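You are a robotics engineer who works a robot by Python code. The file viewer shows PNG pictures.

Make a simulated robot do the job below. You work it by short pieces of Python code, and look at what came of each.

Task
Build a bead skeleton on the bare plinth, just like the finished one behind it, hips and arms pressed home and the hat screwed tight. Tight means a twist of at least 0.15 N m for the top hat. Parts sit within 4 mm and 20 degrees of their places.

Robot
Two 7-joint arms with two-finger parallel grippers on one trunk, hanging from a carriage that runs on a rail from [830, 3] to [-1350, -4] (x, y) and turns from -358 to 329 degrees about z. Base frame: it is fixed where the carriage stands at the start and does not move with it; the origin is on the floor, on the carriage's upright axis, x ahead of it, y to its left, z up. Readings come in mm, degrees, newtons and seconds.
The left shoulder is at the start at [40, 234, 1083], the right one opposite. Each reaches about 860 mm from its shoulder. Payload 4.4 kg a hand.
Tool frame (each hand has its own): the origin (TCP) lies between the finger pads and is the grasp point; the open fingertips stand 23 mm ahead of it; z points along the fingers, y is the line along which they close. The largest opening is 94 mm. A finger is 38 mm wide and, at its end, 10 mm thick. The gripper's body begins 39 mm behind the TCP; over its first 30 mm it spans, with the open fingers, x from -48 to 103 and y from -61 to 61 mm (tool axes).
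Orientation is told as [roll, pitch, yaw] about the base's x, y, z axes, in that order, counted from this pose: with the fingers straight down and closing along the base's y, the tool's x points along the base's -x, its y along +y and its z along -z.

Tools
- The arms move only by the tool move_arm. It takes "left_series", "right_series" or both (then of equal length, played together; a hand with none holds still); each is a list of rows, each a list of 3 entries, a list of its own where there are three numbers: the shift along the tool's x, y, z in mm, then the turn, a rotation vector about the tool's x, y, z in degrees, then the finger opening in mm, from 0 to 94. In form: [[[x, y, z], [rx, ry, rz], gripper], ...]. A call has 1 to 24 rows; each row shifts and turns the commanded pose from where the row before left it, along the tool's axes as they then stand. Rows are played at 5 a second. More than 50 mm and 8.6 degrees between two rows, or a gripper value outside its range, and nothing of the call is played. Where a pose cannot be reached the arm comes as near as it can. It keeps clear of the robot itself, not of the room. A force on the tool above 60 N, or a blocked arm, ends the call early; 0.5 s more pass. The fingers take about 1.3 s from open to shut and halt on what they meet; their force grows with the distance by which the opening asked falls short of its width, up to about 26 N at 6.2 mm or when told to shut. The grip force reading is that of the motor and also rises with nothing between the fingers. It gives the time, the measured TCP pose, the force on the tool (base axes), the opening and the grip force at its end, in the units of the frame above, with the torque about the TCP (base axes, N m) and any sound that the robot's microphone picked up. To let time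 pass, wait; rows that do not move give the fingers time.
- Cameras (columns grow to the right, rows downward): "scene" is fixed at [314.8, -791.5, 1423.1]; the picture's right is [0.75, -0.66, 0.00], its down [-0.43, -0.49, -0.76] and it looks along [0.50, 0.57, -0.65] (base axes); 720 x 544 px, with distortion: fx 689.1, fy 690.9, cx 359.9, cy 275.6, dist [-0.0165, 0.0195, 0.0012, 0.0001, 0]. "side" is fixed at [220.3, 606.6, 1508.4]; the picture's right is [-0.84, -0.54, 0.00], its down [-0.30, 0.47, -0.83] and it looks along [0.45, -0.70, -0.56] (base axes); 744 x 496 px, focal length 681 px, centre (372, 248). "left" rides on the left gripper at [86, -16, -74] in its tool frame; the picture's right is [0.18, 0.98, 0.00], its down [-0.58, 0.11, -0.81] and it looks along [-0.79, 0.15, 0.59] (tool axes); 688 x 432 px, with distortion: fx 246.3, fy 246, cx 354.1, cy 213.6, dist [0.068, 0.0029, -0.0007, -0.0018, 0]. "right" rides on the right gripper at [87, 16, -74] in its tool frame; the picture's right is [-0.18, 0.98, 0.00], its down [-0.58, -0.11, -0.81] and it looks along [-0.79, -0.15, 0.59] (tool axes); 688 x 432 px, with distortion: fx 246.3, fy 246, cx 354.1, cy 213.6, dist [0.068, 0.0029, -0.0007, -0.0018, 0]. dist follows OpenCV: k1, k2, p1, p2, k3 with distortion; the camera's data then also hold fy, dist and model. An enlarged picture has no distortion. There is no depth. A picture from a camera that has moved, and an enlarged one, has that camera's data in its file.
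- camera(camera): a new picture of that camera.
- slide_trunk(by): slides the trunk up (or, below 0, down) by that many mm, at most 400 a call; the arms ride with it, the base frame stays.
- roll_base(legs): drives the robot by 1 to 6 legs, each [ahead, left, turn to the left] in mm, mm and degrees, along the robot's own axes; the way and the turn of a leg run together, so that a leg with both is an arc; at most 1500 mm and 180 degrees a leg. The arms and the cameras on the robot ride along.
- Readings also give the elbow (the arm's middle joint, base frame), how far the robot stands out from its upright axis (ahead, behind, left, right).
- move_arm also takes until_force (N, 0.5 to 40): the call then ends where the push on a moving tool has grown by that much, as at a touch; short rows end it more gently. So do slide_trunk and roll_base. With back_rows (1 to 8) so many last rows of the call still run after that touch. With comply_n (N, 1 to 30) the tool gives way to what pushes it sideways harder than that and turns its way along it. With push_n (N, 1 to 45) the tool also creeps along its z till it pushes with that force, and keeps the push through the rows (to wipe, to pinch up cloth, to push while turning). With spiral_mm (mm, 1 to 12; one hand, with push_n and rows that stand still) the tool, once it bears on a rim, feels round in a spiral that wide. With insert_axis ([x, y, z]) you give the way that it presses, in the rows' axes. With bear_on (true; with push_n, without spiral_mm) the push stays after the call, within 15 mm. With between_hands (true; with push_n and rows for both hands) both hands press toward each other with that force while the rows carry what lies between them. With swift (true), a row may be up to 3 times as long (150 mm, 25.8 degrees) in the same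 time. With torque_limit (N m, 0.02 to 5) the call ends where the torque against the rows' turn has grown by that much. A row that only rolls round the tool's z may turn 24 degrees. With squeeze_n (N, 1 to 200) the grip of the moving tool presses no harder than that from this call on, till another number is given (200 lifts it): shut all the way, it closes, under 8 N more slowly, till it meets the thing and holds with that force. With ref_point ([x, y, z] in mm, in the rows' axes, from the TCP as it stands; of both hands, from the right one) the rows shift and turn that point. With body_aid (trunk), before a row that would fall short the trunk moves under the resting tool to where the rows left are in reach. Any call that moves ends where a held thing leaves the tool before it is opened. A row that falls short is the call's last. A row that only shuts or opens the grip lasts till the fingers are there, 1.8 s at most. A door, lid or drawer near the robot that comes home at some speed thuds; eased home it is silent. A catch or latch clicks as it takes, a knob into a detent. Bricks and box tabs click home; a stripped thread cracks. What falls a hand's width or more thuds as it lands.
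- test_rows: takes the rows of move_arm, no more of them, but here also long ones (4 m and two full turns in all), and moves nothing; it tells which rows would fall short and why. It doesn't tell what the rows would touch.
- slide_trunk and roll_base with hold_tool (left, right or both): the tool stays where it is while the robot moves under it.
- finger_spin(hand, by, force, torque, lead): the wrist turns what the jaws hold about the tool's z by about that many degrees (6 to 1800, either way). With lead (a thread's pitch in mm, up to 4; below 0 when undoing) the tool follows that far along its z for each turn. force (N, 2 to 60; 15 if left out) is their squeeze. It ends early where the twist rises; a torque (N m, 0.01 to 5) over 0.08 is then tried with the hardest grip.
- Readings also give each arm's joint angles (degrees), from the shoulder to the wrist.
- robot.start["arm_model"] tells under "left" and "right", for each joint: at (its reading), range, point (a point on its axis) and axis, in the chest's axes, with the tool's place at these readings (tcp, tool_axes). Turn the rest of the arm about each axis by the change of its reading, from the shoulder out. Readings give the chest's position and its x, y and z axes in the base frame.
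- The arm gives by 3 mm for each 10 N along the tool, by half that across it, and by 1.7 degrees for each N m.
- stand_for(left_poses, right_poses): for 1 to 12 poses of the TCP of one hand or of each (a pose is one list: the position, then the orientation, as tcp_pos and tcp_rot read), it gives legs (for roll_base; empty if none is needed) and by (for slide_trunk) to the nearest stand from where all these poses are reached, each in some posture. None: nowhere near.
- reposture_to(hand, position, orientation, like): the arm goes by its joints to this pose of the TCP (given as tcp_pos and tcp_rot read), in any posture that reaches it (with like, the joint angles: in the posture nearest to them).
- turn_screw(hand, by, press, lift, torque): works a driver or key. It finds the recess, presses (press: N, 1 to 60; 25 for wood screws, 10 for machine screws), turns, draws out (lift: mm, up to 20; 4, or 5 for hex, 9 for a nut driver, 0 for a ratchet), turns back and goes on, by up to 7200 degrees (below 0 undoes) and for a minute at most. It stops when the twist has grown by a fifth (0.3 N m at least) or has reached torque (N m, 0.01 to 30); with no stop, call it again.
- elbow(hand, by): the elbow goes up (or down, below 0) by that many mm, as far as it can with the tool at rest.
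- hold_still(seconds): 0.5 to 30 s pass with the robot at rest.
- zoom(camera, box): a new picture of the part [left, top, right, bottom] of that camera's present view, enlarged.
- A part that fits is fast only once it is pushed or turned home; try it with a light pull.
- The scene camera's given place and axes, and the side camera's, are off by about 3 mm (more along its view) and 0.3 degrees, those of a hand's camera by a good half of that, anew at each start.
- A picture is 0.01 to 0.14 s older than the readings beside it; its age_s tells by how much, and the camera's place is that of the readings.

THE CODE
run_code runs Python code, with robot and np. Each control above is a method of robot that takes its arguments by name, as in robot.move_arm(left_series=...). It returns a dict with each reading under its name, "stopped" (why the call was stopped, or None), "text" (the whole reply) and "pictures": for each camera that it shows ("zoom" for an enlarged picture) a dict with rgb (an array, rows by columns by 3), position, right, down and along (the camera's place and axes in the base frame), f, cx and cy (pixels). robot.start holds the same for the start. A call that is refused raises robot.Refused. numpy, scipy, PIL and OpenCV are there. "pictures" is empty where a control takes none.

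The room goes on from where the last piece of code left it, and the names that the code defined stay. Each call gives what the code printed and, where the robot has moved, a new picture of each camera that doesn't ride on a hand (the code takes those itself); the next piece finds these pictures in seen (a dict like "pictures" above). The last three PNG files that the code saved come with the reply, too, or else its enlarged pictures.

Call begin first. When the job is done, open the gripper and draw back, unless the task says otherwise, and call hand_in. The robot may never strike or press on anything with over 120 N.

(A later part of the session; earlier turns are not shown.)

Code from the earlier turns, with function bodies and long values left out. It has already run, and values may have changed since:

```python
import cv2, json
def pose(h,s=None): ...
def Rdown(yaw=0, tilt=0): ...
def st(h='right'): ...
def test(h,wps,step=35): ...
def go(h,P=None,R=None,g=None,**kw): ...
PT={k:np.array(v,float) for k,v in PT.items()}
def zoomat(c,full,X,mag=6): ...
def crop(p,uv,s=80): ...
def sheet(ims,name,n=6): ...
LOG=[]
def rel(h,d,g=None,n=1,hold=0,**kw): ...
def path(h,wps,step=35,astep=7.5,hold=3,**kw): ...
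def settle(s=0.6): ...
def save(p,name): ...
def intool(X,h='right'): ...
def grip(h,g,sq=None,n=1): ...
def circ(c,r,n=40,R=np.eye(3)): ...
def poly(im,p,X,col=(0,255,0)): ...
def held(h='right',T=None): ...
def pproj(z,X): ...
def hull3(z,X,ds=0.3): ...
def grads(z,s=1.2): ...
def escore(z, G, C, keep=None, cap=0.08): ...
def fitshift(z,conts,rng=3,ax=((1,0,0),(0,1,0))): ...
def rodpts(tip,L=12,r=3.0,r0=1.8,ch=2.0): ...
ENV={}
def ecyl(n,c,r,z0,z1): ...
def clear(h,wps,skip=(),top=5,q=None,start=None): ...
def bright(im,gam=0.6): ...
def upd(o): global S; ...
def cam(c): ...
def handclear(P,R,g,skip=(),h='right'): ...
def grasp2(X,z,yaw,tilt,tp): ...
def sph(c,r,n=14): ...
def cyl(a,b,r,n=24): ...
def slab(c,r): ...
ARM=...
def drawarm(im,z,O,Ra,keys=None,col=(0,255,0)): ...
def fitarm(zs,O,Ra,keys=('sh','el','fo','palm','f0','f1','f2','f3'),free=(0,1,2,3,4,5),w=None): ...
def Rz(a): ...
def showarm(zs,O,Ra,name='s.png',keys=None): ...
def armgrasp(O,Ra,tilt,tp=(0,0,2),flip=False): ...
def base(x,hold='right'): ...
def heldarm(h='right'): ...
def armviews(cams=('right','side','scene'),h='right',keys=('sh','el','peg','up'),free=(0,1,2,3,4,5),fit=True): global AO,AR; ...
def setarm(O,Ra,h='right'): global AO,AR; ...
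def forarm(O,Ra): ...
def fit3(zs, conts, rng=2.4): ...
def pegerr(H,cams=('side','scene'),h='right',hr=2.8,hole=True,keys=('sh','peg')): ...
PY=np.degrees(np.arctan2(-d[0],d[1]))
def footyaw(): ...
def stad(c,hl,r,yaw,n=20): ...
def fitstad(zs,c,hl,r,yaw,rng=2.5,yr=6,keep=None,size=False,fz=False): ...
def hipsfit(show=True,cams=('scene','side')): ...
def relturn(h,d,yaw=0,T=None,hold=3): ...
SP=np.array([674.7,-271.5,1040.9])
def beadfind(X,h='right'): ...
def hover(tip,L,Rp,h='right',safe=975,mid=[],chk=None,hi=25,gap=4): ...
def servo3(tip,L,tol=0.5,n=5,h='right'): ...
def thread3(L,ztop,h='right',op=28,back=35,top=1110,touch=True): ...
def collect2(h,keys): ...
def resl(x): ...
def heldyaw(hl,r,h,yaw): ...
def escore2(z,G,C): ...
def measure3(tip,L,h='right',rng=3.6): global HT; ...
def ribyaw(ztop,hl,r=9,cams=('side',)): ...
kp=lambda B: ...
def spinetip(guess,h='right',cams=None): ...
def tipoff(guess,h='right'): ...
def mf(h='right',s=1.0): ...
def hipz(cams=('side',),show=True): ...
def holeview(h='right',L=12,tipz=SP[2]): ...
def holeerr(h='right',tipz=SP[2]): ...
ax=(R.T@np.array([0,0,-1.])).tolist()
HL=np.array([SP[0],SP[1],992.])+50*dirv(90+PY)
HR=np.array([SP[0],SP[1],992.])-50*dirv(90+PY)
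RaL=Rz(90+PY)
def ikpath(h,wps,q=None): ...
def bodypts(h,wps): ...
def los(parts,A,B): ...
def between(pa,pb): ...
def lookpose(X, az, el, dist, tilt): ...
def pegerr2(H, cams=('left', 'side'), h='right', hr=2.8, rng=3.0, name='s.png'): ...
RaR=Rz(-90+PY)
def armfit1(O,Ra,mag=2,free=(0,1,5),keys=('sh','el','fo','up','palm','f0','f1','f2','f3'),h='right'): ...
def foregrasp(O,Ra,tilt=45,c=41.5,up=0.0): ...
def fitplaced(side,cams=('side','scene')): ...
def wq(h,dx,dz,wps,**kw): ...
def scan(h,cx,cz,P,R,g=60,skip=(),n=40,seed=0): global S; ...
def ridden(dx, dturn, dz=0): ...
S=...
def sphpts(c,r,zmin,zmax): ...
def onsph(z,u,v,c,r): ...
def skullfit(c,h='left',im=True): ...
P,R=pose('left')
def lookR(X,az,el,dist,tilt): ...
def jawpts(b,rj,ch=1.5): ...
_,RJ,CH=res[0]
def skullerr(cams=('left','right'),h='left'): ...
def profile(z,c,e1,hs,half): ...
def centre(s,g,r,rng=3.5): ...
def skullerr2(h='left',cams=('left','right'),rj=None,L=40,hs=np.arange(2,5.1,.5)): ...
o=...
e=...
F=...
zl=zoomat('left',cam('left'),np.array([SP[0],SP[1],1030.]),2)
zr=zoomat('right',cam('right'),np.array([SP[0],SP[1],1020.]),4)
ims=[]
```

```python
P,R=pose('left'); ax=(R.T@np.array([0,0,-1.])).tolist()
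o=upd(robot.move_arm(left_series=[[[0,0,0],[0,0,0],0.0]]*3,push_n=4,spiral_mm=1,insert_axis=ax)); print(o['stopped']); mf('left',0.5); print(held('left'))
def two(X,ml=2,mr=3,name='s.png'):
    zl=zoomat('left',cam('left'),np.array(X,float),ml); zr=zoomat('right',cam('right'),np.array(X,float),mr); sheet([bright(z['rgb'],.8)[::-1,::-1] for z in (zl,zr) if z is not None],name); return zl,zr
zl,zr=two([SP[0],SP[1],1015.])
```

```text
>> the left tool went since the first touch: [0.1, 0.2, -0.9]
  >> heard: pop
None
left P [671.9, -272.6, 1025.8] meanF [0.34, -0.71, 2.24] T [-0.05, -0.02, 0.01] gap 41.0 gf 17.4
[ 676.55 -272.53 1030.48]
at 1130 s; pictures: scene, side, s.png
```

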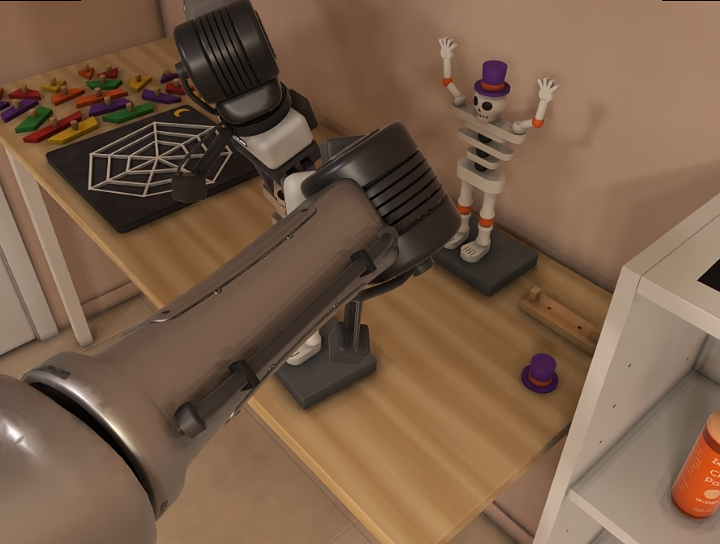

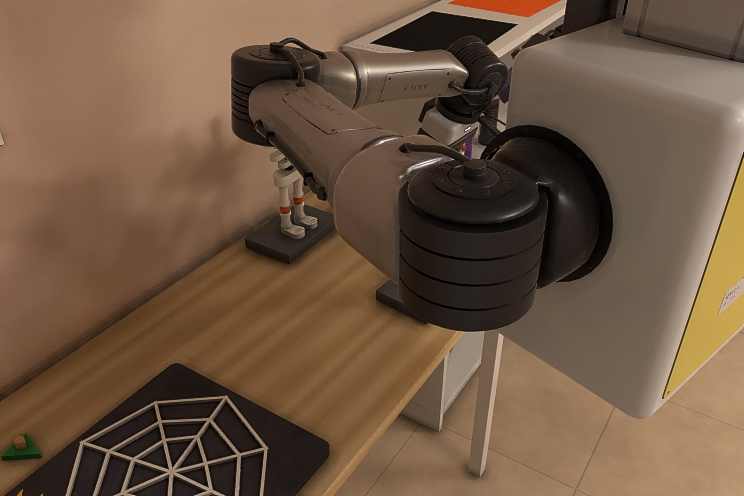

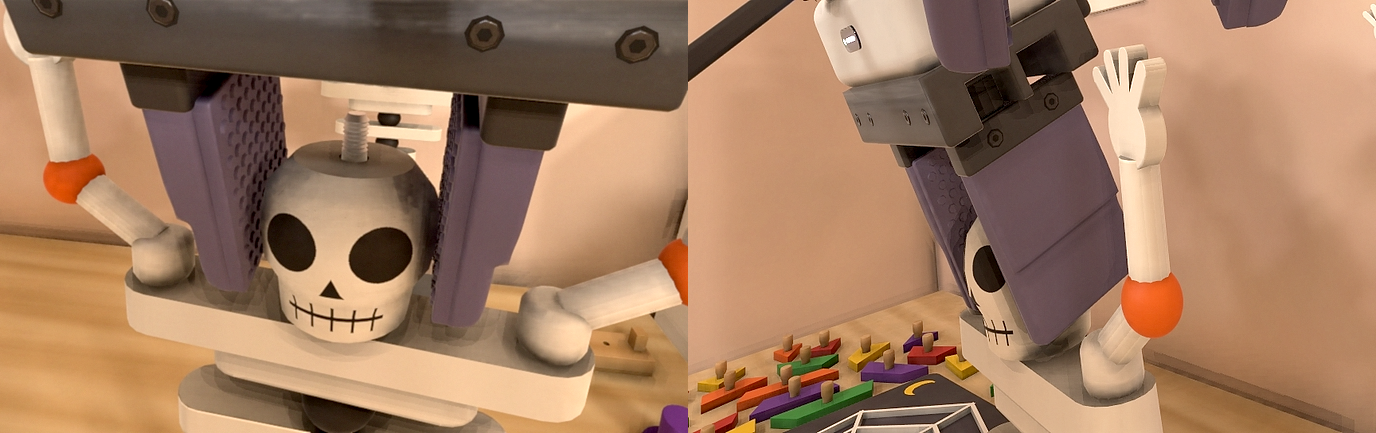

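```python
for i in range(4):
    F=np.array(S['left_mean force'],float); v=np.clip(F[:2]*0.2,-.4,.4) if np.linalg.norm(F[:2])>1 else [0,0]
    o=rel('left',[v[0],v[1],-0.8],hold=2); heard='snap' in o['text']; F=mf('left',0.5); heard|='snap' in S['text']
    if heard or F[2]>8: break
print(heard,held('left'))
```

```text
left P [671.6, -270.7, 1025.4] meanF [0.06, -1.68, 4.74] T [-0.08, 0.0, -0.04] gap 41.0 gf 17.5
left P [671.8, -271.1, 1025.4] meanF [-0.17, -0.22, 5.02] T [-0.06, 0.01, -0.02] gap 41.0 gf 17.7
left P [673.1, -271.9, 1026.0] meanF [-1.13, -0.6, 7.57] T [-0.01, 0.04, -0.01] gap 41.0 gf 17.5
left P [672.7, -271.9, 1026.0] meanF [-0.18, 0.01, 9.65] T [0.02, -0.02, 0.03] gap 41.0 gf 17.4
False [ 677.35 -271.88 1030.69]
at 1135 s; pictures: scene, side
```

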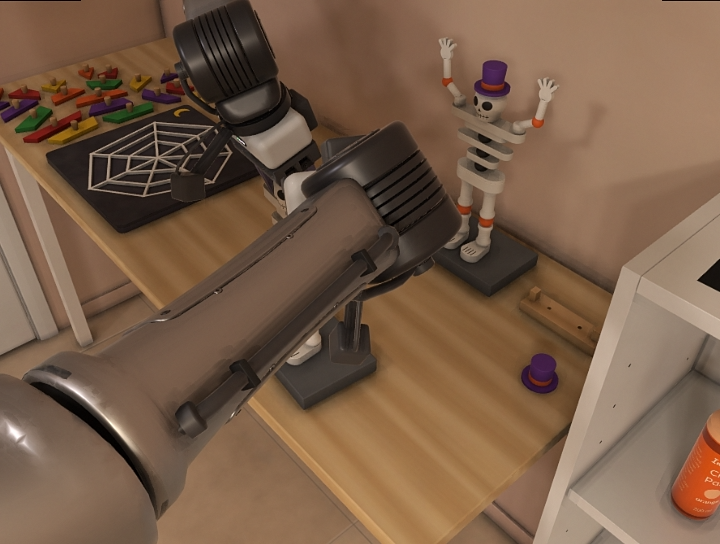

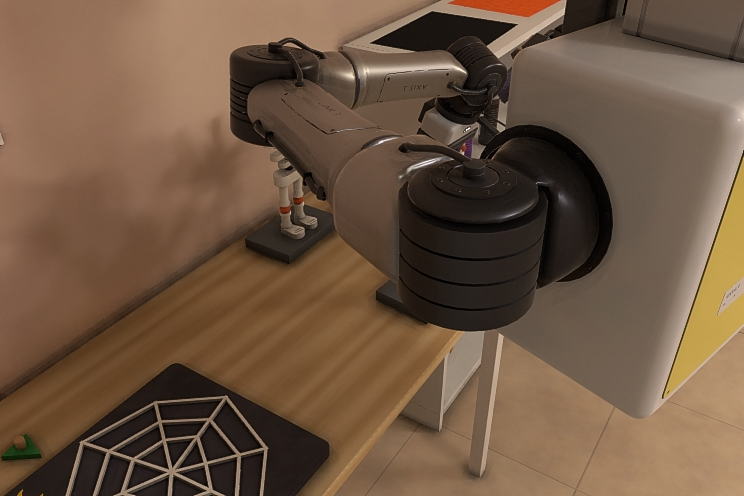

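```python
rel('left',[0,0,2.4],n=2,hold=2); F=mf('left',0.5)
for i,t in enumerate(LOG):
    for l in t.split('\n'):
        if 'heard' in l: print(i,len(LOG),[x for x in t.split('\n') if x.startswith('time')],l)
save(cam('right'),'c.png'); save(cam('left'),'b.png')
```

```text
left P [671.8, -271.0, 1026.1] meanF [0.29, -0.25, 5.17] T [-0.03, -0.02, -0.02] gap 41.0 gf 17.9
365 779 ['time: 534.6'] heard: snap
486 779 ['time: 706.5'] heard: pop
499 779 ['time: 731.0'] heard: snap
564 779 ['time: 818.4'] heard: pop
572 779 ['time: 828.9'] heard: snap
588 779 ['time: 854.6'] heard: pop
596 779 ['time: 864.6'] heard: snap
685 779 ['time: 985.7'] heard: snap
732 779 ['time: 1056.8'] heard: snap
767 779 ['time: 1129.7'] heard: pop
at 1136 s; pictures: scene, side, c.png, b.png
```

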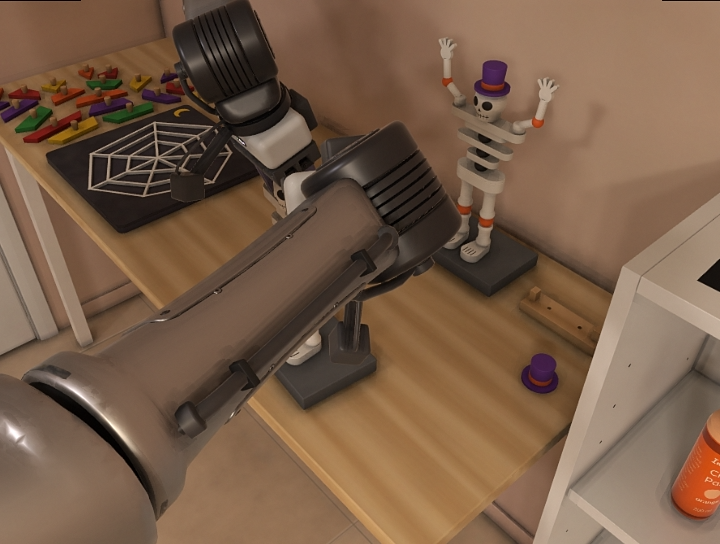

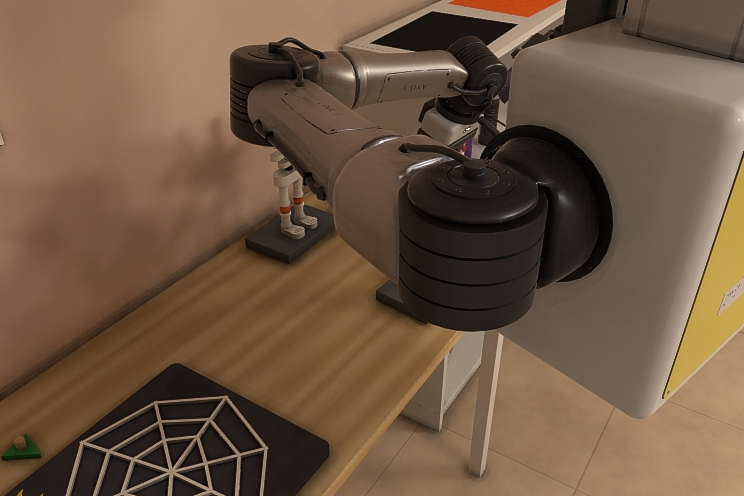

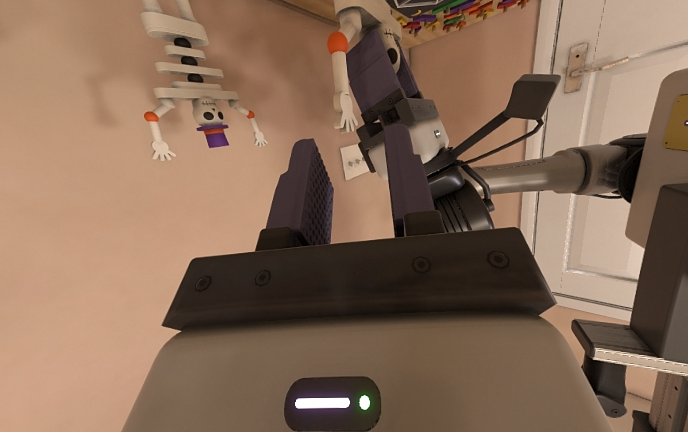

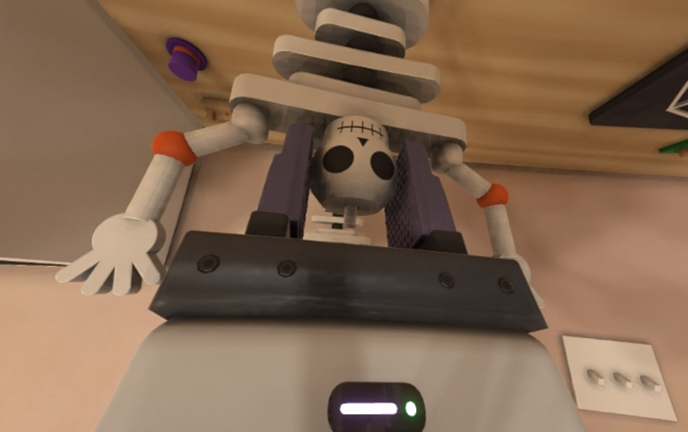

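```python
for i in range(4):
    F=np.array(S['left_mean force'],float)
    if F[2]<1.2: break
    rel('left',[0,0,min(1.5,F[2]*0.3)],hold=2); F=mf('left',0.5)
grip('left',50,None,2); mf('left',0.5); assert S['left_finger_gap']>46
P,R=pose('left'); go('left',P+[0,0,110],None,step=8); st('left')
ecyl('skull2',SP[:2],21.5,992,1032)
zl,zr=two([SP[0],SP[1],1015.],3,3)
print(skullerr2.__name__)
z=zoomat('right',cam('right'),SP,6); im=bright(z['rgb'],.8); v=SP-z['position']; v/=np.linalg.norm(v); e1=np.cross(v,[0,0,1.]); e1/=np.linalg.norm(e1); e2=np.cross(e1,v)
Cr=hull3(z,rodpts(SP,8),.2); dr,s2=fitshift(z,[(Cr,Cr[:,2]>SP[2]-2.2,1),(Cr,(Cr[:,2]<=SP[2]-2.2)&(Cr[:,2]>SP[2]-7.5),1)],4,ax=(e1,e2)); poly(im,z,Cr+dr,(0,255,255)); save(im,'t.png'); print(dr@e1,dr@e2)
```

```text
left P [672.0, -271.2, 1026.2] meanF [-0.09, -0.17, 3.25] T [-0.04, -0.02, 0.02] gap 41.0 gf 18.0
left P [671.4, -270.7, 1026.3] meanF [0.16, -0.6, 0.21] T [-0.05, -0.02, 0.01] gap 41.0 gf 17.8
left P [672.4, -270.7, 1025.8] meanF [-0.03, 0.28, -0.13] T [0.01, -0.03, 0.01] gap 50.4 gf 0.2
pos err [ 2.   1.8 -0.1]
left t 1144.1 P [670.4, -272.5, 1135.9] rot [0.0, -19.5, -5.7] F [-0.1, 0.2, 0.1] T [-0.03, -0.02, 0.03] gap 50.4 gf 0.1 q [98.0, -7.0, -88.7, 91.5, -100.7, 96.3, -72.4] el [723.5, 40.4, 1282.9] stop None
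skullerr2
0.4000000000000038 -4.200000000000002
at 1144 s; pictures: scene, side, s.png, t.png
```

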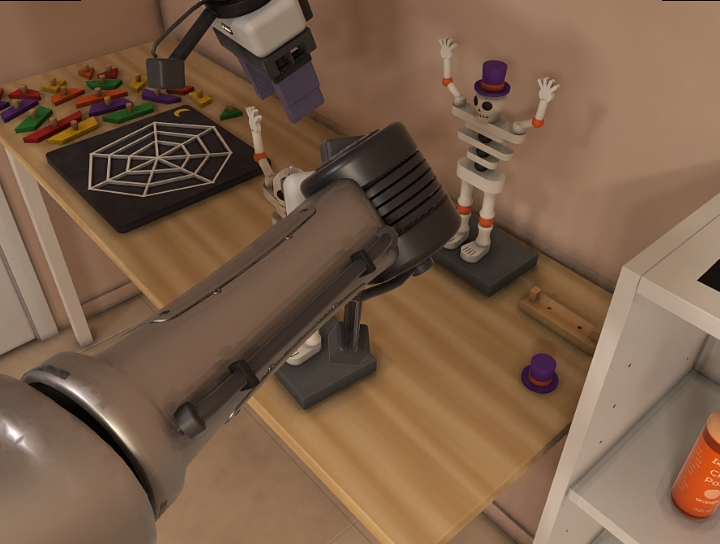

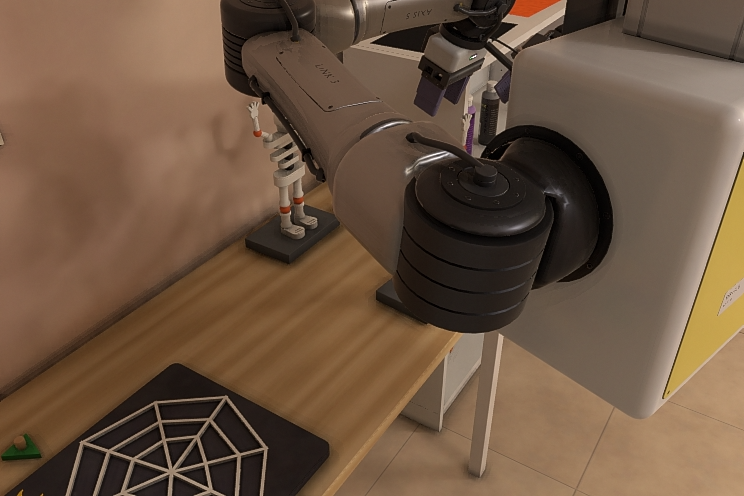

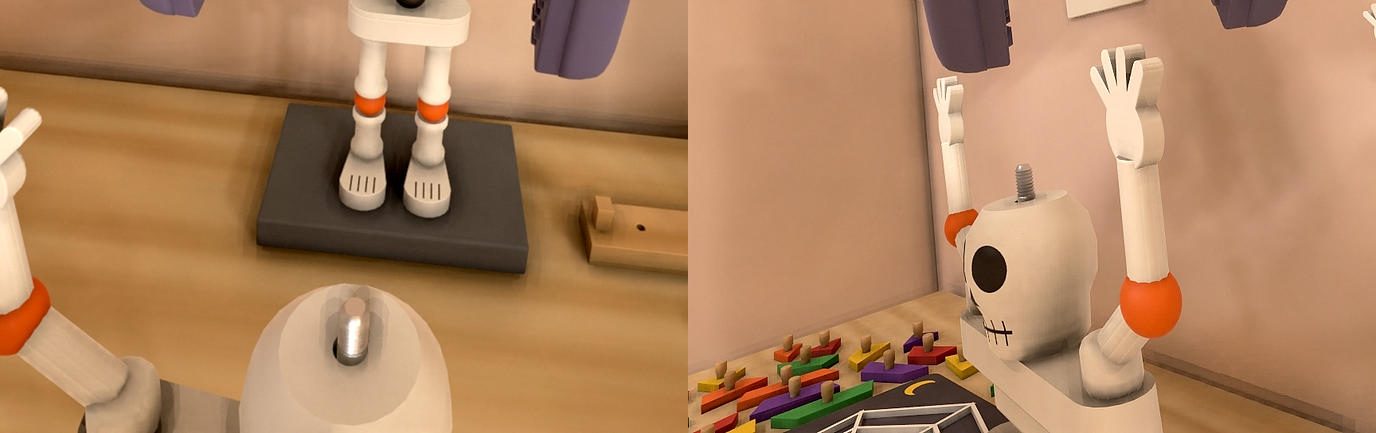

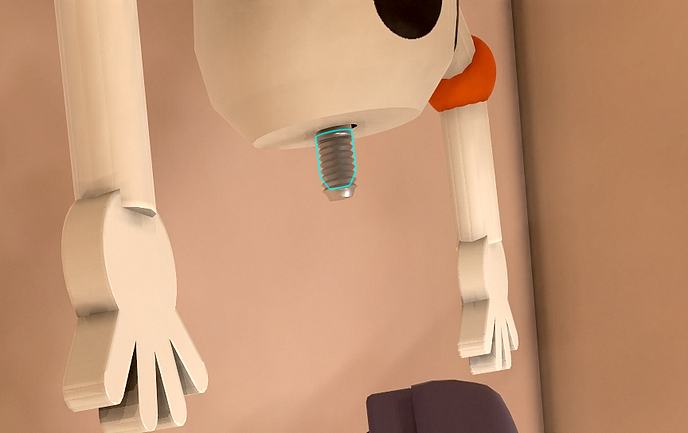

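```python
Rv=Rdown(PY,0); w=[([SP[0]+1,SP[1],1110],Rv,13),([SP[0]+1,SP[1],1075],Rv,13)]
r=clear('left',w+[([SP[0]+1,SP[1],1055],Rv,13)],top=5,skip=('spine2','skull2')); print(test('left',w))
path('left',w,step=8); st('left')
t1=tipoff(SP-[0,0,.8],'left')
go('left',[t1[0],t1[1],1060],Rv,step=4); t1=tipoff(t1,'left')
assert abs(intool(t1,'left')[1])<2
o=rel('left',[0,0,-9],n=9,until_force=5); mf('left',0.5)
```

```text
ikerr 0.0 q [ 87.  -5. -88.  84. -94.  91. -80.] el [ 730.   51. 1210.] [('body/armL', 18), ('body/armR', 18), ('finger/armL', 35), ('finger/armR', 36), ('finger/stack6', 40)]
every row is in reach
pos err [-1.3 -2.2  1. ]
left t 1147.0 P [677.0, -269.3, 1074.0] rot [0.1, -0.1, -5.2] F [0.8, 0.0, 0.0] T [-0.04, 0.01, 0.01] gap 13.1 gf 0.1 q [88.3, -5.4, -87.2, 84.2, -92.1, 92.9, -80.1] el [729.3, 51.7, 1217.8] stop None
tip [ 675.5 -271.4 1040.6] 0.6507739193481138 tool [ 1.36 -2.29 33.39]
tip [ 675.25 -272.25 1040.6 ] 0.8185649188011758 tool [-0.72 -0.02 20.3 ]
  >> heard: snap
STOPPED stopped in row 9 (left hand): th
left P [675.4, -272.9, 1054.0] meanF [0.03, -0.31, 0.35] T [0.02, 0.0, -0.02] gap 13.1 gf 0.1
at 1152 s; pictures: scene, side, t.png
```

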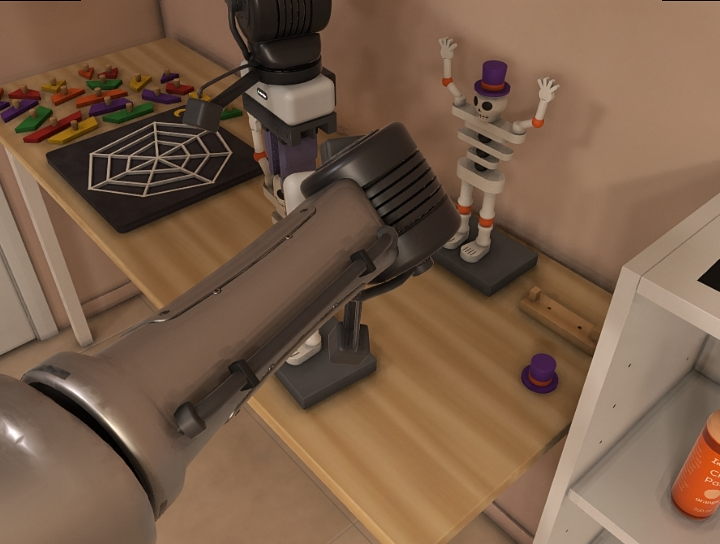

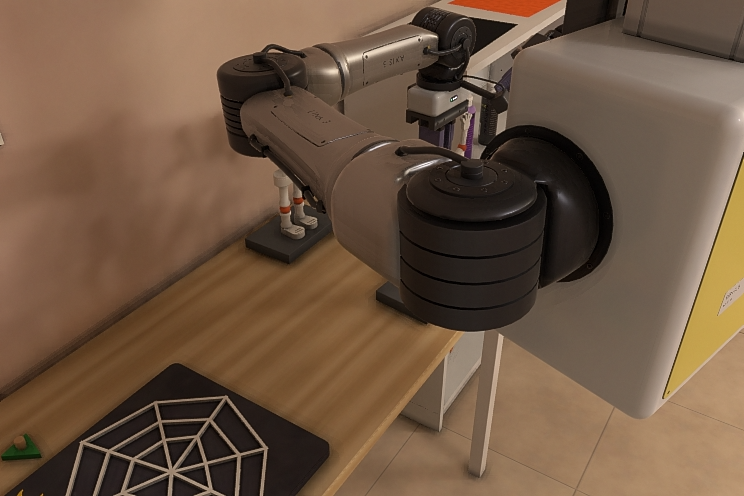

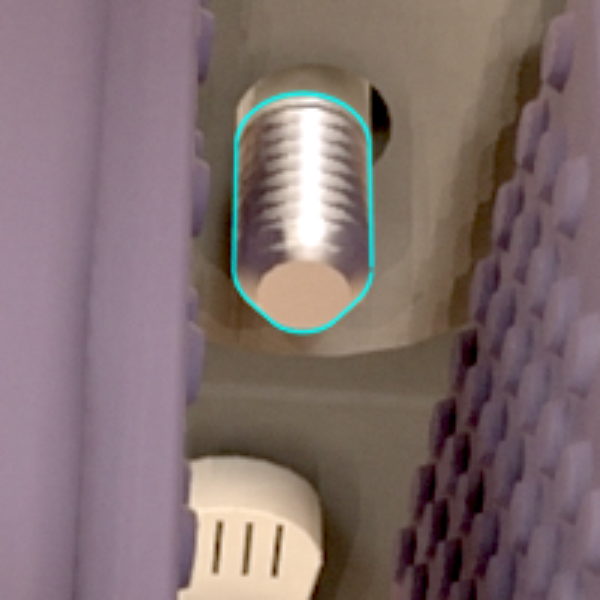

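```python
P,R=pose('left'); go('left',P+[0,0,85],None,step=8)
w=[([750,-80,1160],Rv,13),([730,120,1080],Rdown(25,20),13),([700,250,1025],Rdown(45,40),13)]
r=clear('left',w,top=3); assert min(r.values())>20; path('left',w,step=25)
w=[([590,-500,1130],Rdown(40,-30),None),([600,-570,1150],Rdown(-15,0),None)]
r=clear('right',w,top=3); assert min(r.values())>20; path('right',w,step=25)
upd(robot.roll_base(legs=[[0,0,-S['robot x, y, heading'][2]]])); settle(); print(S['stopped'],S['robot x, y, heading'])
base(250,hold=None); st('left'); st('right')
hipz(); c_,y_=ribyaw(992,59.5,r=11)
z=zoomat('side',cam('side'),np.array([SP[0],SP[1],985.]),4); save(bright(z['rgb'],.8),'t.png')
```

```text
ikerr 0.3 q [ 66.  85. -79. 120. -58.  78. -91.] el [ 551.  554. 1211.] [('finger/armL', 42), ('finger/armR', 68), ('finger/spine2', 76)]
pos err [1.3 2.4 0. ]
ikerr 0.0 q [  86.   76.  -71.  105.   93. -104.   28.] el [ 285. -612. 1233.] [('finger/armR', 65), ('body/armR', 124), ('finger/stack6', 143)]
pos err [ 0.1 -3.2 -2. ]
None [288.2, 0.9, -0.0]
chest [250.6, 0.6, 1237.2] None
left t 1168.2 P [577.1, 349.2, 1024.1] rot [0.0, 40.1, 60.3] F [0.2, 0.3, 0.2] T [0.0, 0.01, -0.02] gap 13.1 gf 0.1 q [67.9, 84.6, -82.2, 120.3, -58.0, 77.1, -92.1] el [351.3, 604.5, 1217.5] stop None
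right t 1168.2 P [701.4, -464.3, 1152.6] rot [-0.5, -0.3, 0.7] F [-0.3, -0.3, -0.6] T [-0.01, -0.01, 0.01] gap 31.7 gf 0.1 q [82.3, 75.8, -68.1, 105.3, 91.5, -104.3, 28.5] el [412.8, -588.8, 1232.2] stop None
hips top [ 674.67 -271.72  913.7 ] 0.2865274587299723
centre off [1.84 2.16 0.  ] yaw off 1.9188197528048683
at 1168 s; pictures: scene, side, h.png, s.png, t.png
```

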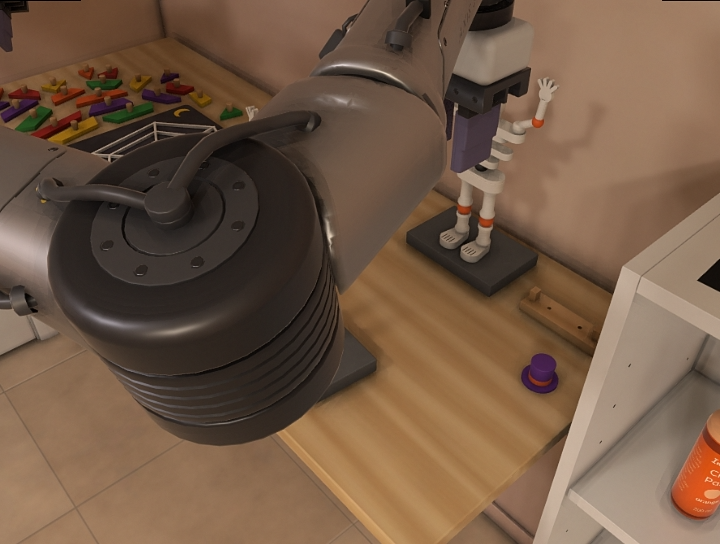

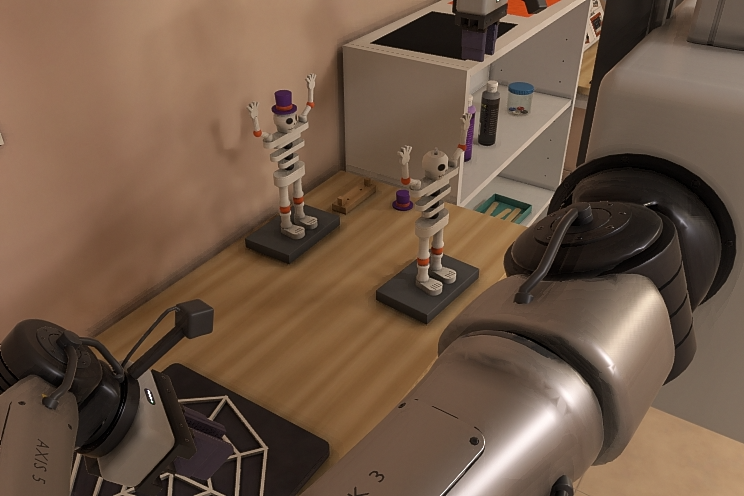

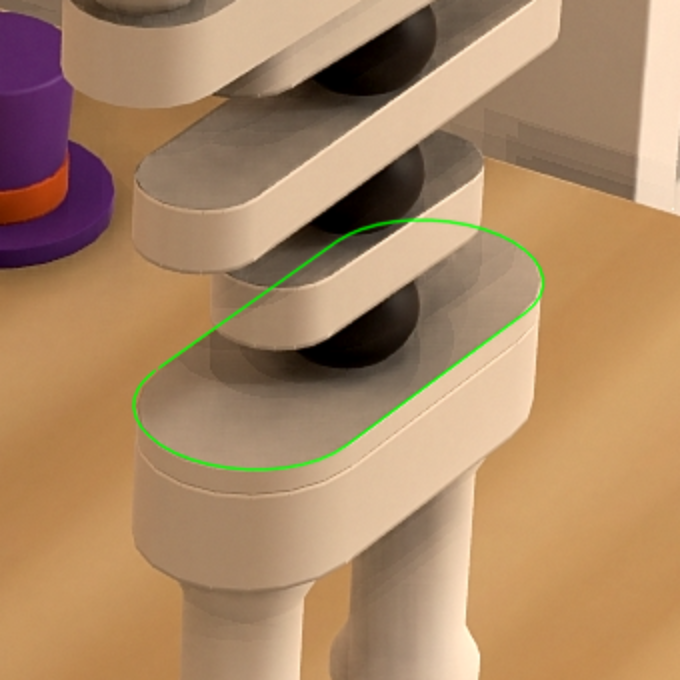

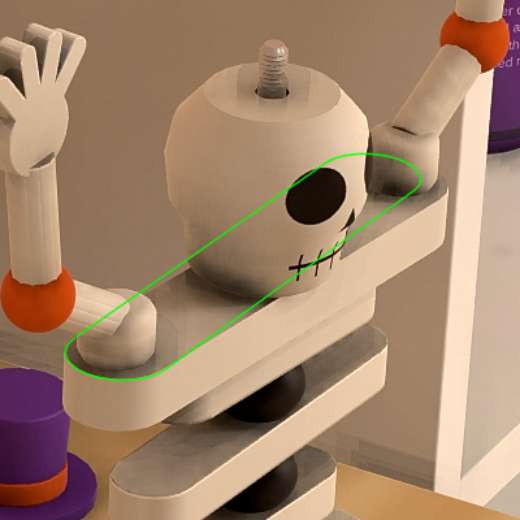

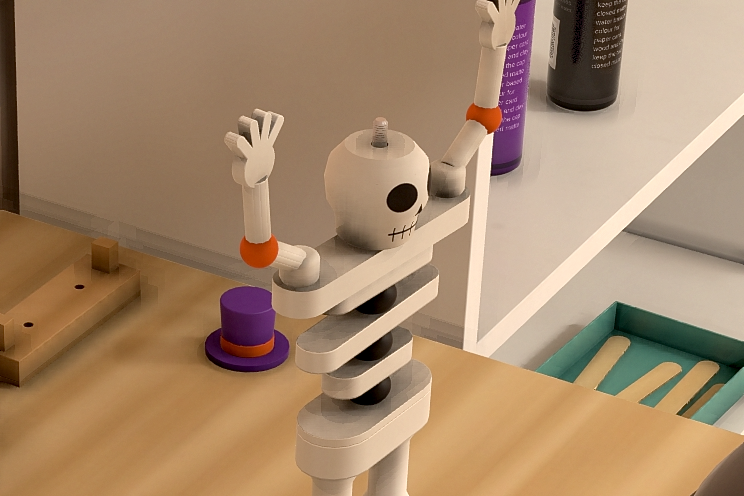

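```python
def elbows(cams=('side',),show=True):
    out=[];ims=[]
    for H,Ra in((HL,RaL),(HR,RaR)):
        E=H+Ra@np.array([26.3,0,23.7]); zs=[zoomat(c,cam(c),E,6) for c in cams]
        conts=[]
        for z in zs:
            C=hull3(z,ARM['el']@Ra.T+H,.3); q=dict(z); rgb=z['rgb'].astype(float); m=np.clip((rgb[...,0]-rgb[...,1]*1.7)*4+128,0,255); q['rgb']=np.dstack([m]*3).astype(np.uint8); conts.append((q,C))
        if len(zs)==1:
            q,C=conts[0]; d,s=fitshift(q,[(C,None,1)],7,ax=((1,0,0),(0,0,1)))
        else: d=fit3([q for q,C in conts],[[(C,None,1)] for q,C in conts],5.2)
        out.append(E+d)
        for z,(q,C) in zip(zs,conts):
            im=bright(z['rgb'],.8); poly(im,z,C+d); ims.append(cv2.resize(crop({'rgb':im},pproj(z,E),80),None,fx=2,fy=2))
        print('elbow off',d)
    v=out[0]-out[1]; yw=np.degrees(np.arctan2(v[1],v[0]))-90-PY; print('bar yaw off %.2f  tilt %.2f'%(yw,np.degrees(v[2]/np.linalg.norm(v)))); sheet(ims,'e.png'); return yw
elbows()
HA=PT['hat'].copy(); Rh0=Rdown(0,0)
path('right',[([780,-490,1130],Rh0,50)],step=25); base(325)
w=[([HA[0]-10,HA[1],950],Rh0,50),([HA[0],HA[1],845],Rh0,50)]
r=clear('right',w+[([HA[0],HA[1],791],Rh0,50)],top=5,skip=('hat',)); assert min(r.values())>5
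path('right',w,step=22); st('right')
z=zoomat('right',cam('right'),HA-[0,0,14],3); im=bright(z['rgb'],.8); G=grads(z)
best=max((fitshift(z,[(circ(HA,r,61)[:-1],None,1)],2.5)[::-1]+(r,) for r in np.arange(12.5,16,.25)),key=lambda x:x[0]); print(best); RT=best[2]; poly(im,z,circ(HA+best[1],RT)); save(im,'t.png')
```

```text
elbow off [ 2.5  0.  -0.9]
elbow off [-1.5  0.  -2.3]
bar yaw off -1.49  tilt 0.52
chest [324.5, -0.3, 1237.1] None
ikerr 0.3 q [ 54.  52. -77.  60.  79. -65.   7.] el [ 574. -512. 1094.] [('finger/table', 8), ('wrist/shelf', 21), ('fore/shelf', 24), ('body/shelf', 37), ('body/hat', 38)]
right t 1176.0 P [867.8, -504.7, 843.2] rot [-0.1, 0.1, 0.2] F [-0.3, -0.5, 0.2] T [-0.01, 0.04, -0.01] gap 49.6 gf 0.1 q [57.1, 57.1, -75.5, 68.2, 78.5, -71.2, 10.6] el [562.0, -530.1, 1118.1] stop None
(np.float64(0.391010928609961), array([-1.2 , -1.05,  0.  ]), np.float64(15.0))
at 1176 s; pictures: scene, side, e.png, t.png
```

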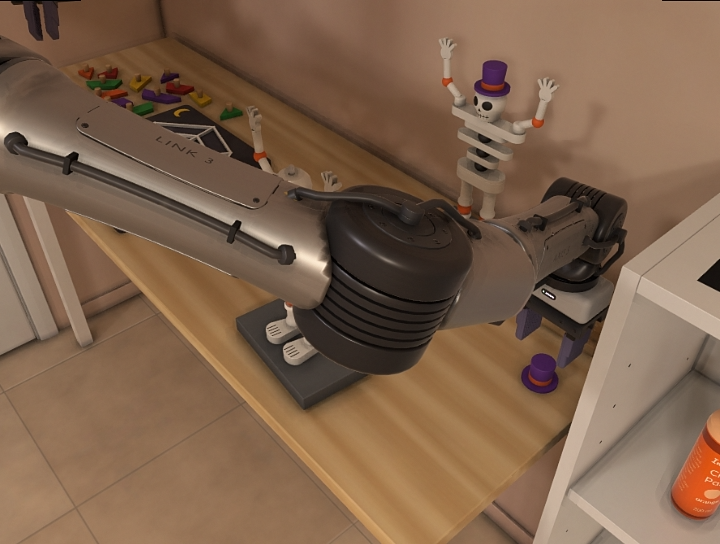

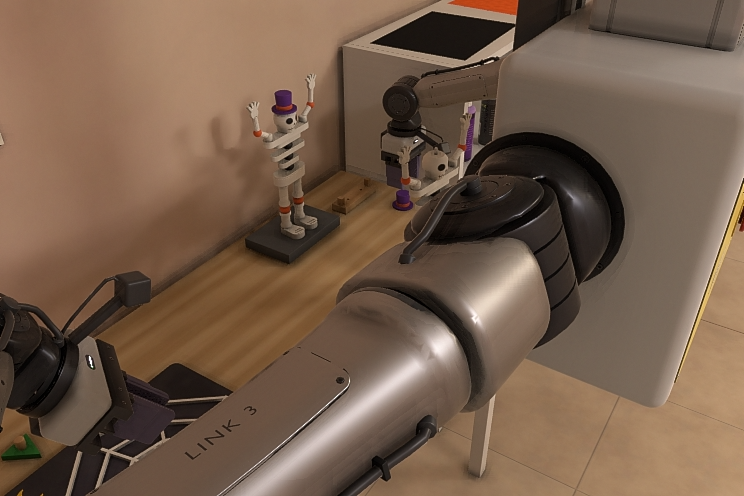

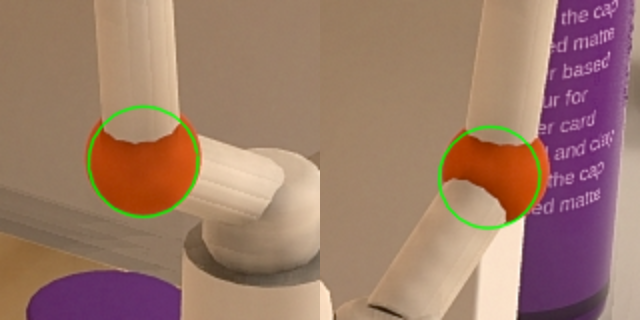

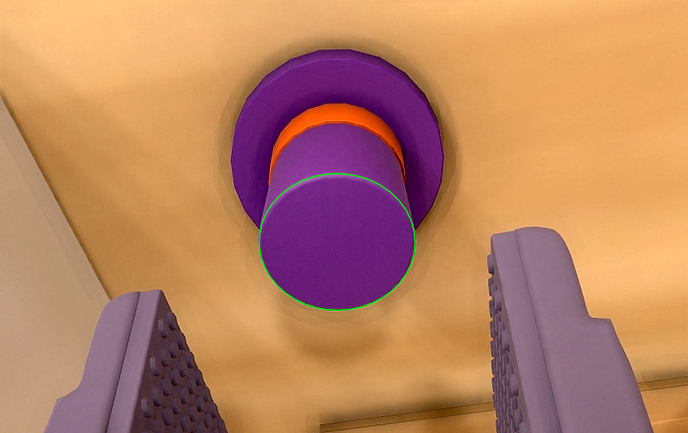

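```python
def hatfit(c,h='right',fz=True,mag=2,name='t.png'):
    z=zoomat(h,cam(h),c-[0,0,14],mag); im=bright(z['rgb'],.8); Ct=circ(c,15,81)[:-1]; Cb=circ(c-[0,0,HB],RBr,101)[:-1]; v=z['position']-c; v[2]=0; v/=np.linalg.norm(v)
    kb=(Cb-c)@v>8; kt=np.abs(np.cross(Ct-c,v)[:,2])<13.5
    d,s=fitshift(z,[(Ct,kt,1),(Cb,kb,1)],2.6); poly(im,z,Ct+d); poly(im,z,Cb[kb]+d); save(im,name); print('hat',d,round(s,2),'tool',intool(c+d,h)); return c+d
c=HA+best[1]; res=[]
v=z['position']-c; v[2]=0; v/=np.linalg.norm(v)
for rb in np.arange(22,25.1,.25):
    for hb in np.arange(27,30.1,.25):
        Cb=circ(c-[0,0,hb],rb,101)[:-1]; res.append((float(escore(z,G,Cb,(Cb-c)@v>-8)),rb,hb))
res.sort(reverse=True); print(res[:3]); _,RBr,HB=res[0]
go('right',[c[0],c[1],800],Rh0,step=8); c=hatfit(c)
o=go('right',[c[0],c[1],791],Rh0,step=2,until_force=3); mf(s=0.5); c=hatfit(c)
for i in range(3):
    t=intool(c,'right')
    if abs(t[0])<0.4 and abs(t[1])<0.8: break
    e=c-pose('right')[0]; rel('right',[.7*e[0],.7*e[1],0],hold=3); c=hatfit(c)
grip('right',0,20,3); mf(s=0.5); c=hatfit(c); HT=intool(c,'right')
rel('right',[0,0,40],n=4,hold=2); c=hatfit(held('right')); HT=intool(c,'right'); ENV.pop('hat',None); st('right')
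```

```text
[(0.42073978756879693, np.float64(23.0), np.float64(29.75)), (0.4199553669909929, np.float64(23.0), np.float64(30.0)), (0.41238036208115747, np.float64(23.0), np.float64(29.5))]
hat [-0.7 -1.3  0. ] 0.81 tool [ 0.9  -0.06  9.12]
right P [864.3, -505.9, 791.1] meanF [0.36, 0.04, -0.17] T [0.01, 0.01, -0.02] gap 49.6 gf 0.1
hat [-1.25  0.75  0.  ] 0.84 tool [-0.04 -0.3  -0.98]
right P [864.3, -505.9, 791.1] meanF [0.0, -0.1, 0.27] T [0.02, 0.0, -0.01] gap 29.0 gf 17.9
hat [0.1  0.55 0.  ] 0.81 tool [-0.14  0.25 -0.98]
hat [0.05 0.   0.  ] 0.76 tool [-0.19  0.25 -0.98]
right t 1183.2 P [866.2, -505.9, 830.4] rot [0.4, -0.4, 0.3] F [-0.5, -0.5, -0.4] T [0.01, -0.01, -0.01] gap 29.0 gf 18.0 q [55.9, 56.3, -75.7, 66.7, 78.8, -69.2, 9.8] el [561.3, -527.0, 1112.0] stop None
at 1183 s; pictures: scene, side, t.png
```

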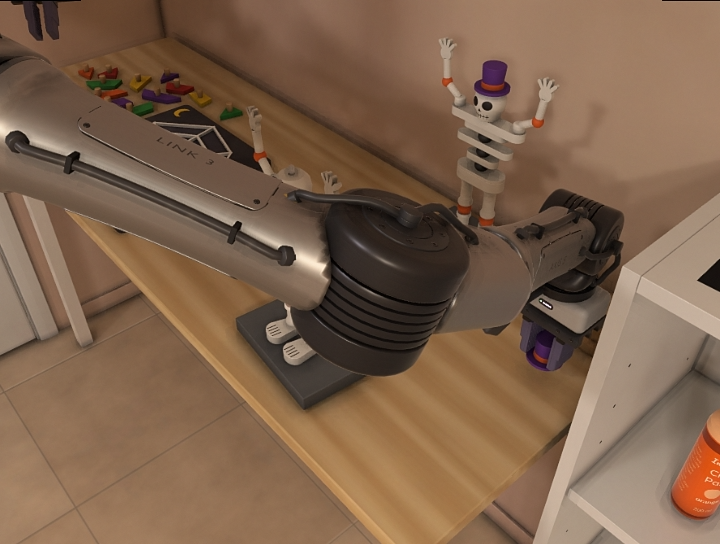

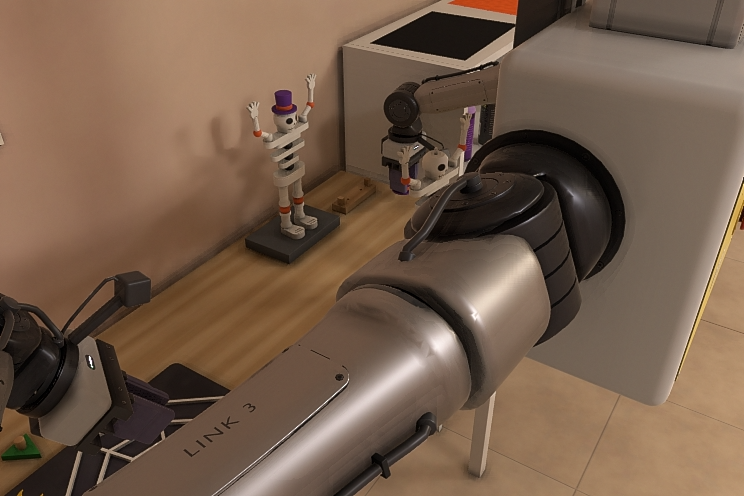

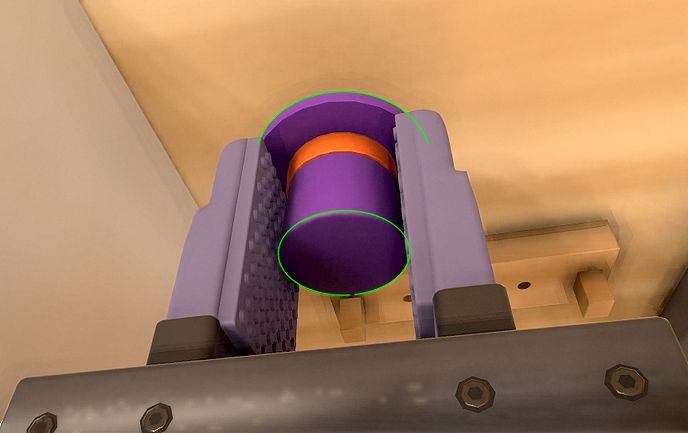

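```python
P,R=pose('right'); w=[([P[0]-15,P[1]+5,950],R,None),([780,-480,1150],R,None)]
r=clear('right',w,top=3); assert min(r.values())>15
path('right',w,step=22); base(250)
Rv=Rdown(PY,0); Ph=np.array([SP[0],SP[1],SP[2]+25+31])
w=[(Ph+[0,0,55],Rv,None),(Ph,Rv,None)]
r=clear('right',w,top=4); assert min(r.values())>15
path('right',w,step=15); st('right')
z=zoomat('side',cam('side'),Ph-[0,0,30],6); im=bright(z['rgb'],.8); c=held('right'); poly(im,z,circ(c-[0,0,31.8],23)); poly(im,z,circ(c,15)); poly(im,z,hull3(z,rodpts(SP,9)),(0,255,255)); save(im,'t.png')
z2=zoomat('right',cam('right'),SP+[0,0,10],2); im=bright(z2['rgb'],.8); poly(im,z2,hull3(z2,rodpts(SP,9)),(0,255,255)); save(im,'c.png')
```

```text
ikerr 0.3 q [  79.   76.  -65.  103.   91. -104.   26.] el [ 483. -590. 1227.] [('wrist/shelf', 19), ('fore/shelf', 22), ('body/shelf', 36)]
pos err [ 1.1 -2.7 -0.6]
chest [250.1, -0.2, 1238.7] None
ikerr 0.0 q [  73.   59.  -66.  124.   88. -103.   68.] el [ 503. -540. 1189.] [('finger/armL', 31), ('finger/armR', 32), ('finger/spine2', 35), ('finger/skull2', 42)]
pos err [-0.4 -1.9  0.8]
right t 1194.6 P [675.1, -269.6, 1096.6] rot [0.0, 0.5, -5.6] F [0.5, 0.5, -0.1] T [0.01, -0.02, -0.03] gap 29.0 gf 17.8 q [80.4, 60.0, -74.3, 123.7, 90.5, -99.0, 68.7] el [501.7, -543.5, 1209.1] stop None
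at 1195 s; pictures: scene, side, t.png, c.png
```

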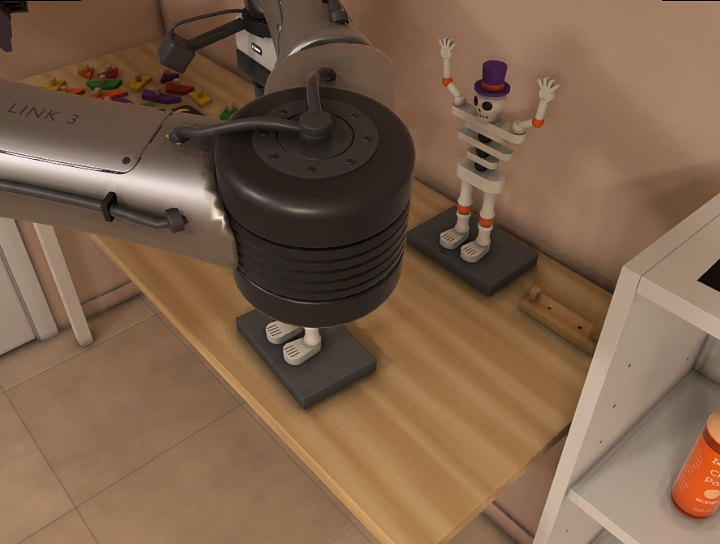

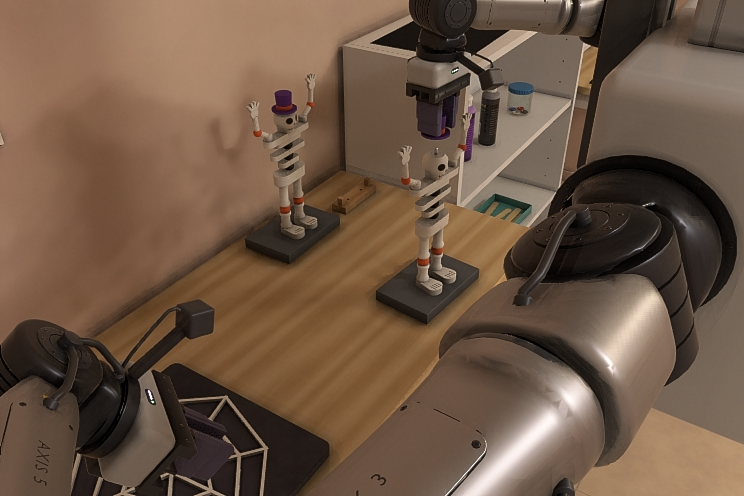

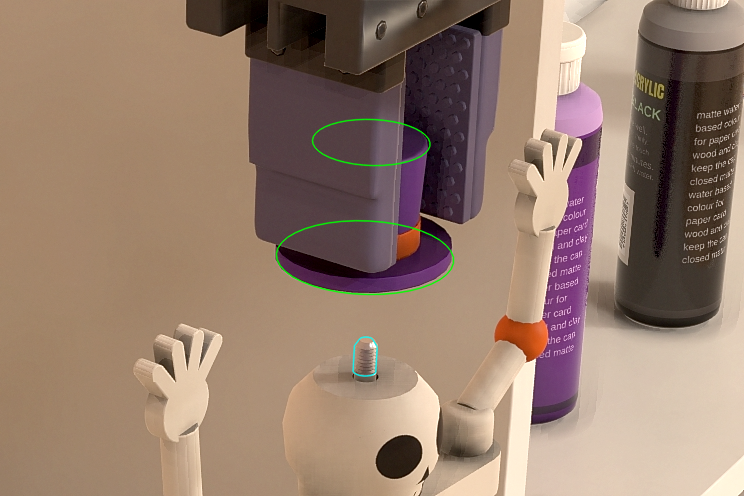

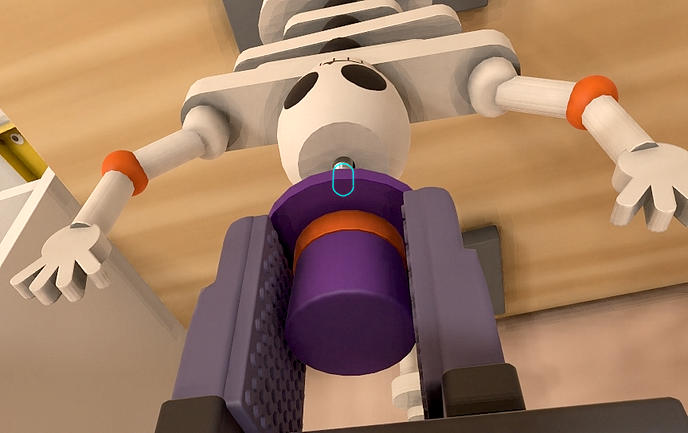

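```python
HH=31.8
def brimpts(b): return np.vstack([circ(b,23,80),circ(b+[0,0,3],23,80)])
def latax(z,X):
    v=X-z['position']; v=v/np.linalg.norm(v); e1=np.cross(v,[0,0,1.]); e1/=np.linalg.norm(e1); return e1,np.cross(e1,v)
def haterr(name='t.png',rod=True):
    b=held('right')-[0,0,HH]; ims=[]
    z=zoomat('side',cam('side'),(b+SP)/2,6); e1,e2=latax(z,SP); C=hull3(z,brimpts(b),.5); v=z['position']-b; v[2]=0; v/=np.linalg.norm(v); k=(C-b)@v>-3
    db,s1=fitshift(z,[(C,k,1)],3,ax=(e1,e2)); im=bright(z['rgb'],.8); poly(im,z,C+db)
    sc=np.array([SP[0],SP[1],1016.]); Cs=hull3(z,sphpts(sc,21.5,-8,8),.5); ks=(np.abs((Cs-sc)@e1)>17); ds,s3=fitshift(z,[(Cs,ks,1)],3,ax=(e1,e2*.01)); poly(im,z,Cs+ds,(255,0,0)); o={'sb':db@e1,'sbz':db@e2,'ss':ds@e1}
    if rod:
        Cr=hull3(z,rodpts(SP,8),.2); dr,s2=fitshift(z,[(Cr,Cr[:,2]>SP[2]-7.5,1)],2,ax=(e1,e2)); poly(im,z,Cr+dr,(0,255,255)); o['sr']=dr@e1; o['srz']=dr@e2
    ims.append(cv2.resize(crop({'rgb':im},pproj(z,(b+SP)/2),150),None,fx=1.44,fy=1.44)); o['e1s']=e1
    z=zoomat('right',cam('right'),sc+[0,0,10],2); f1,f2=latax(z,sc); Cs=hull3(z,sphpts(sc,21.5,-8,15.9),.5); pb=pproj(z,hull3(z,brimpts(b),1)).astype(np.float32)
    ks=np.array([cv2.pointPolygonTest(pb,(float(a),float(b_)),True)<-3 for a,b_ in pproj(z,Cs)])&(Cs[:,2]<sc[2]+15)&(Cs[:,2]>sc[2]-7.5)
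    ds,s4=fitshift(z,[(Cs,ks,1)],3,ax=(f1,f2)); im=bright(z['rgb'],.8); poly(im,z,Cs+ds,(255,0,0)); poly(im,z,brimpts(b)[:80]); ims.append(im); o['rs']=ds@f1; o['rsz']=ds@f2; o['e1r']=f1; o['b']=b
    sheet(ims,name); print({k:(np.round(v,2).tolist()) for k,v in o.items()}); return o
obs=[]
for i,yw in enumerate((PY,PY+90,PY+180)):
    if i: go('right',Ph,Rdown(yw,0),astep=8.4)
    obs.append(haterr('t%d.png'%i)); o=obs[-1]; print('   hat-rod lateral in side view',(o['b']-SP)@o['e1s']+o['sb']-o['sr'])
st('right')
```

```text
{'sb': -0.6, 'sbz': 0.4, 'ss': 0.3, 'sr': -1.05, 'srz': -1.45, 'e1s': [-0.89, -0.46, 0.0], 'rs': -0.15, 'rsz': -0.9, 'e1r': [-0.3, -0.95, 0.0], 'b': [675.32, -269.37, 1065.78]}
   hat-rod lateral in side view -1.0757955064171154
{'sb': -0.8, 'sbz': -1.15, 'ss': 0.3, 'sr': 0.1, 'srz': 0.15, 'e1s': [-0.89, -0.46, 0.0], 'rs': -0.05, 'rsz': 0.2, 'e1r': [0.96, -0.27, 0.0], 'b': [675.16, -272.28, 1067.98]}
   hat-rod lateral in side view -0.9531196666062615
pos err [ 0.5 -0.7  2.1]
{'sb': 0.75, 'sbz': -0.15, 'ss': 0.3, 'sr': -0.95, 'srz': -1.45, 'e1s': [-0.89, -0.46, 0.0], 'rs': -0.5, 'rsz': -0.25, 'e1r': [0.26, 0.97, -0.0], 'b': [673.98, -271.02, 1064.48]}
   hat-rod lateral in side view 2.120750002066627
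right t 1200.4 P [674.2, -270.8, 1095.3] rot [0.4, 0.1, 174.6] F [-0.4, 0.5, -0.7] T [0.0, 0.01, 0.01] gap 29.0 gf 17.8 q [77.4, 59.9, -71.9, 124.2, 88.6, -99.7, -111.4] el [502.0, -539.9, 1205.9] stop None
at 1200 s; pictures: scene, side, t0.png, t1.png, t2.png
```

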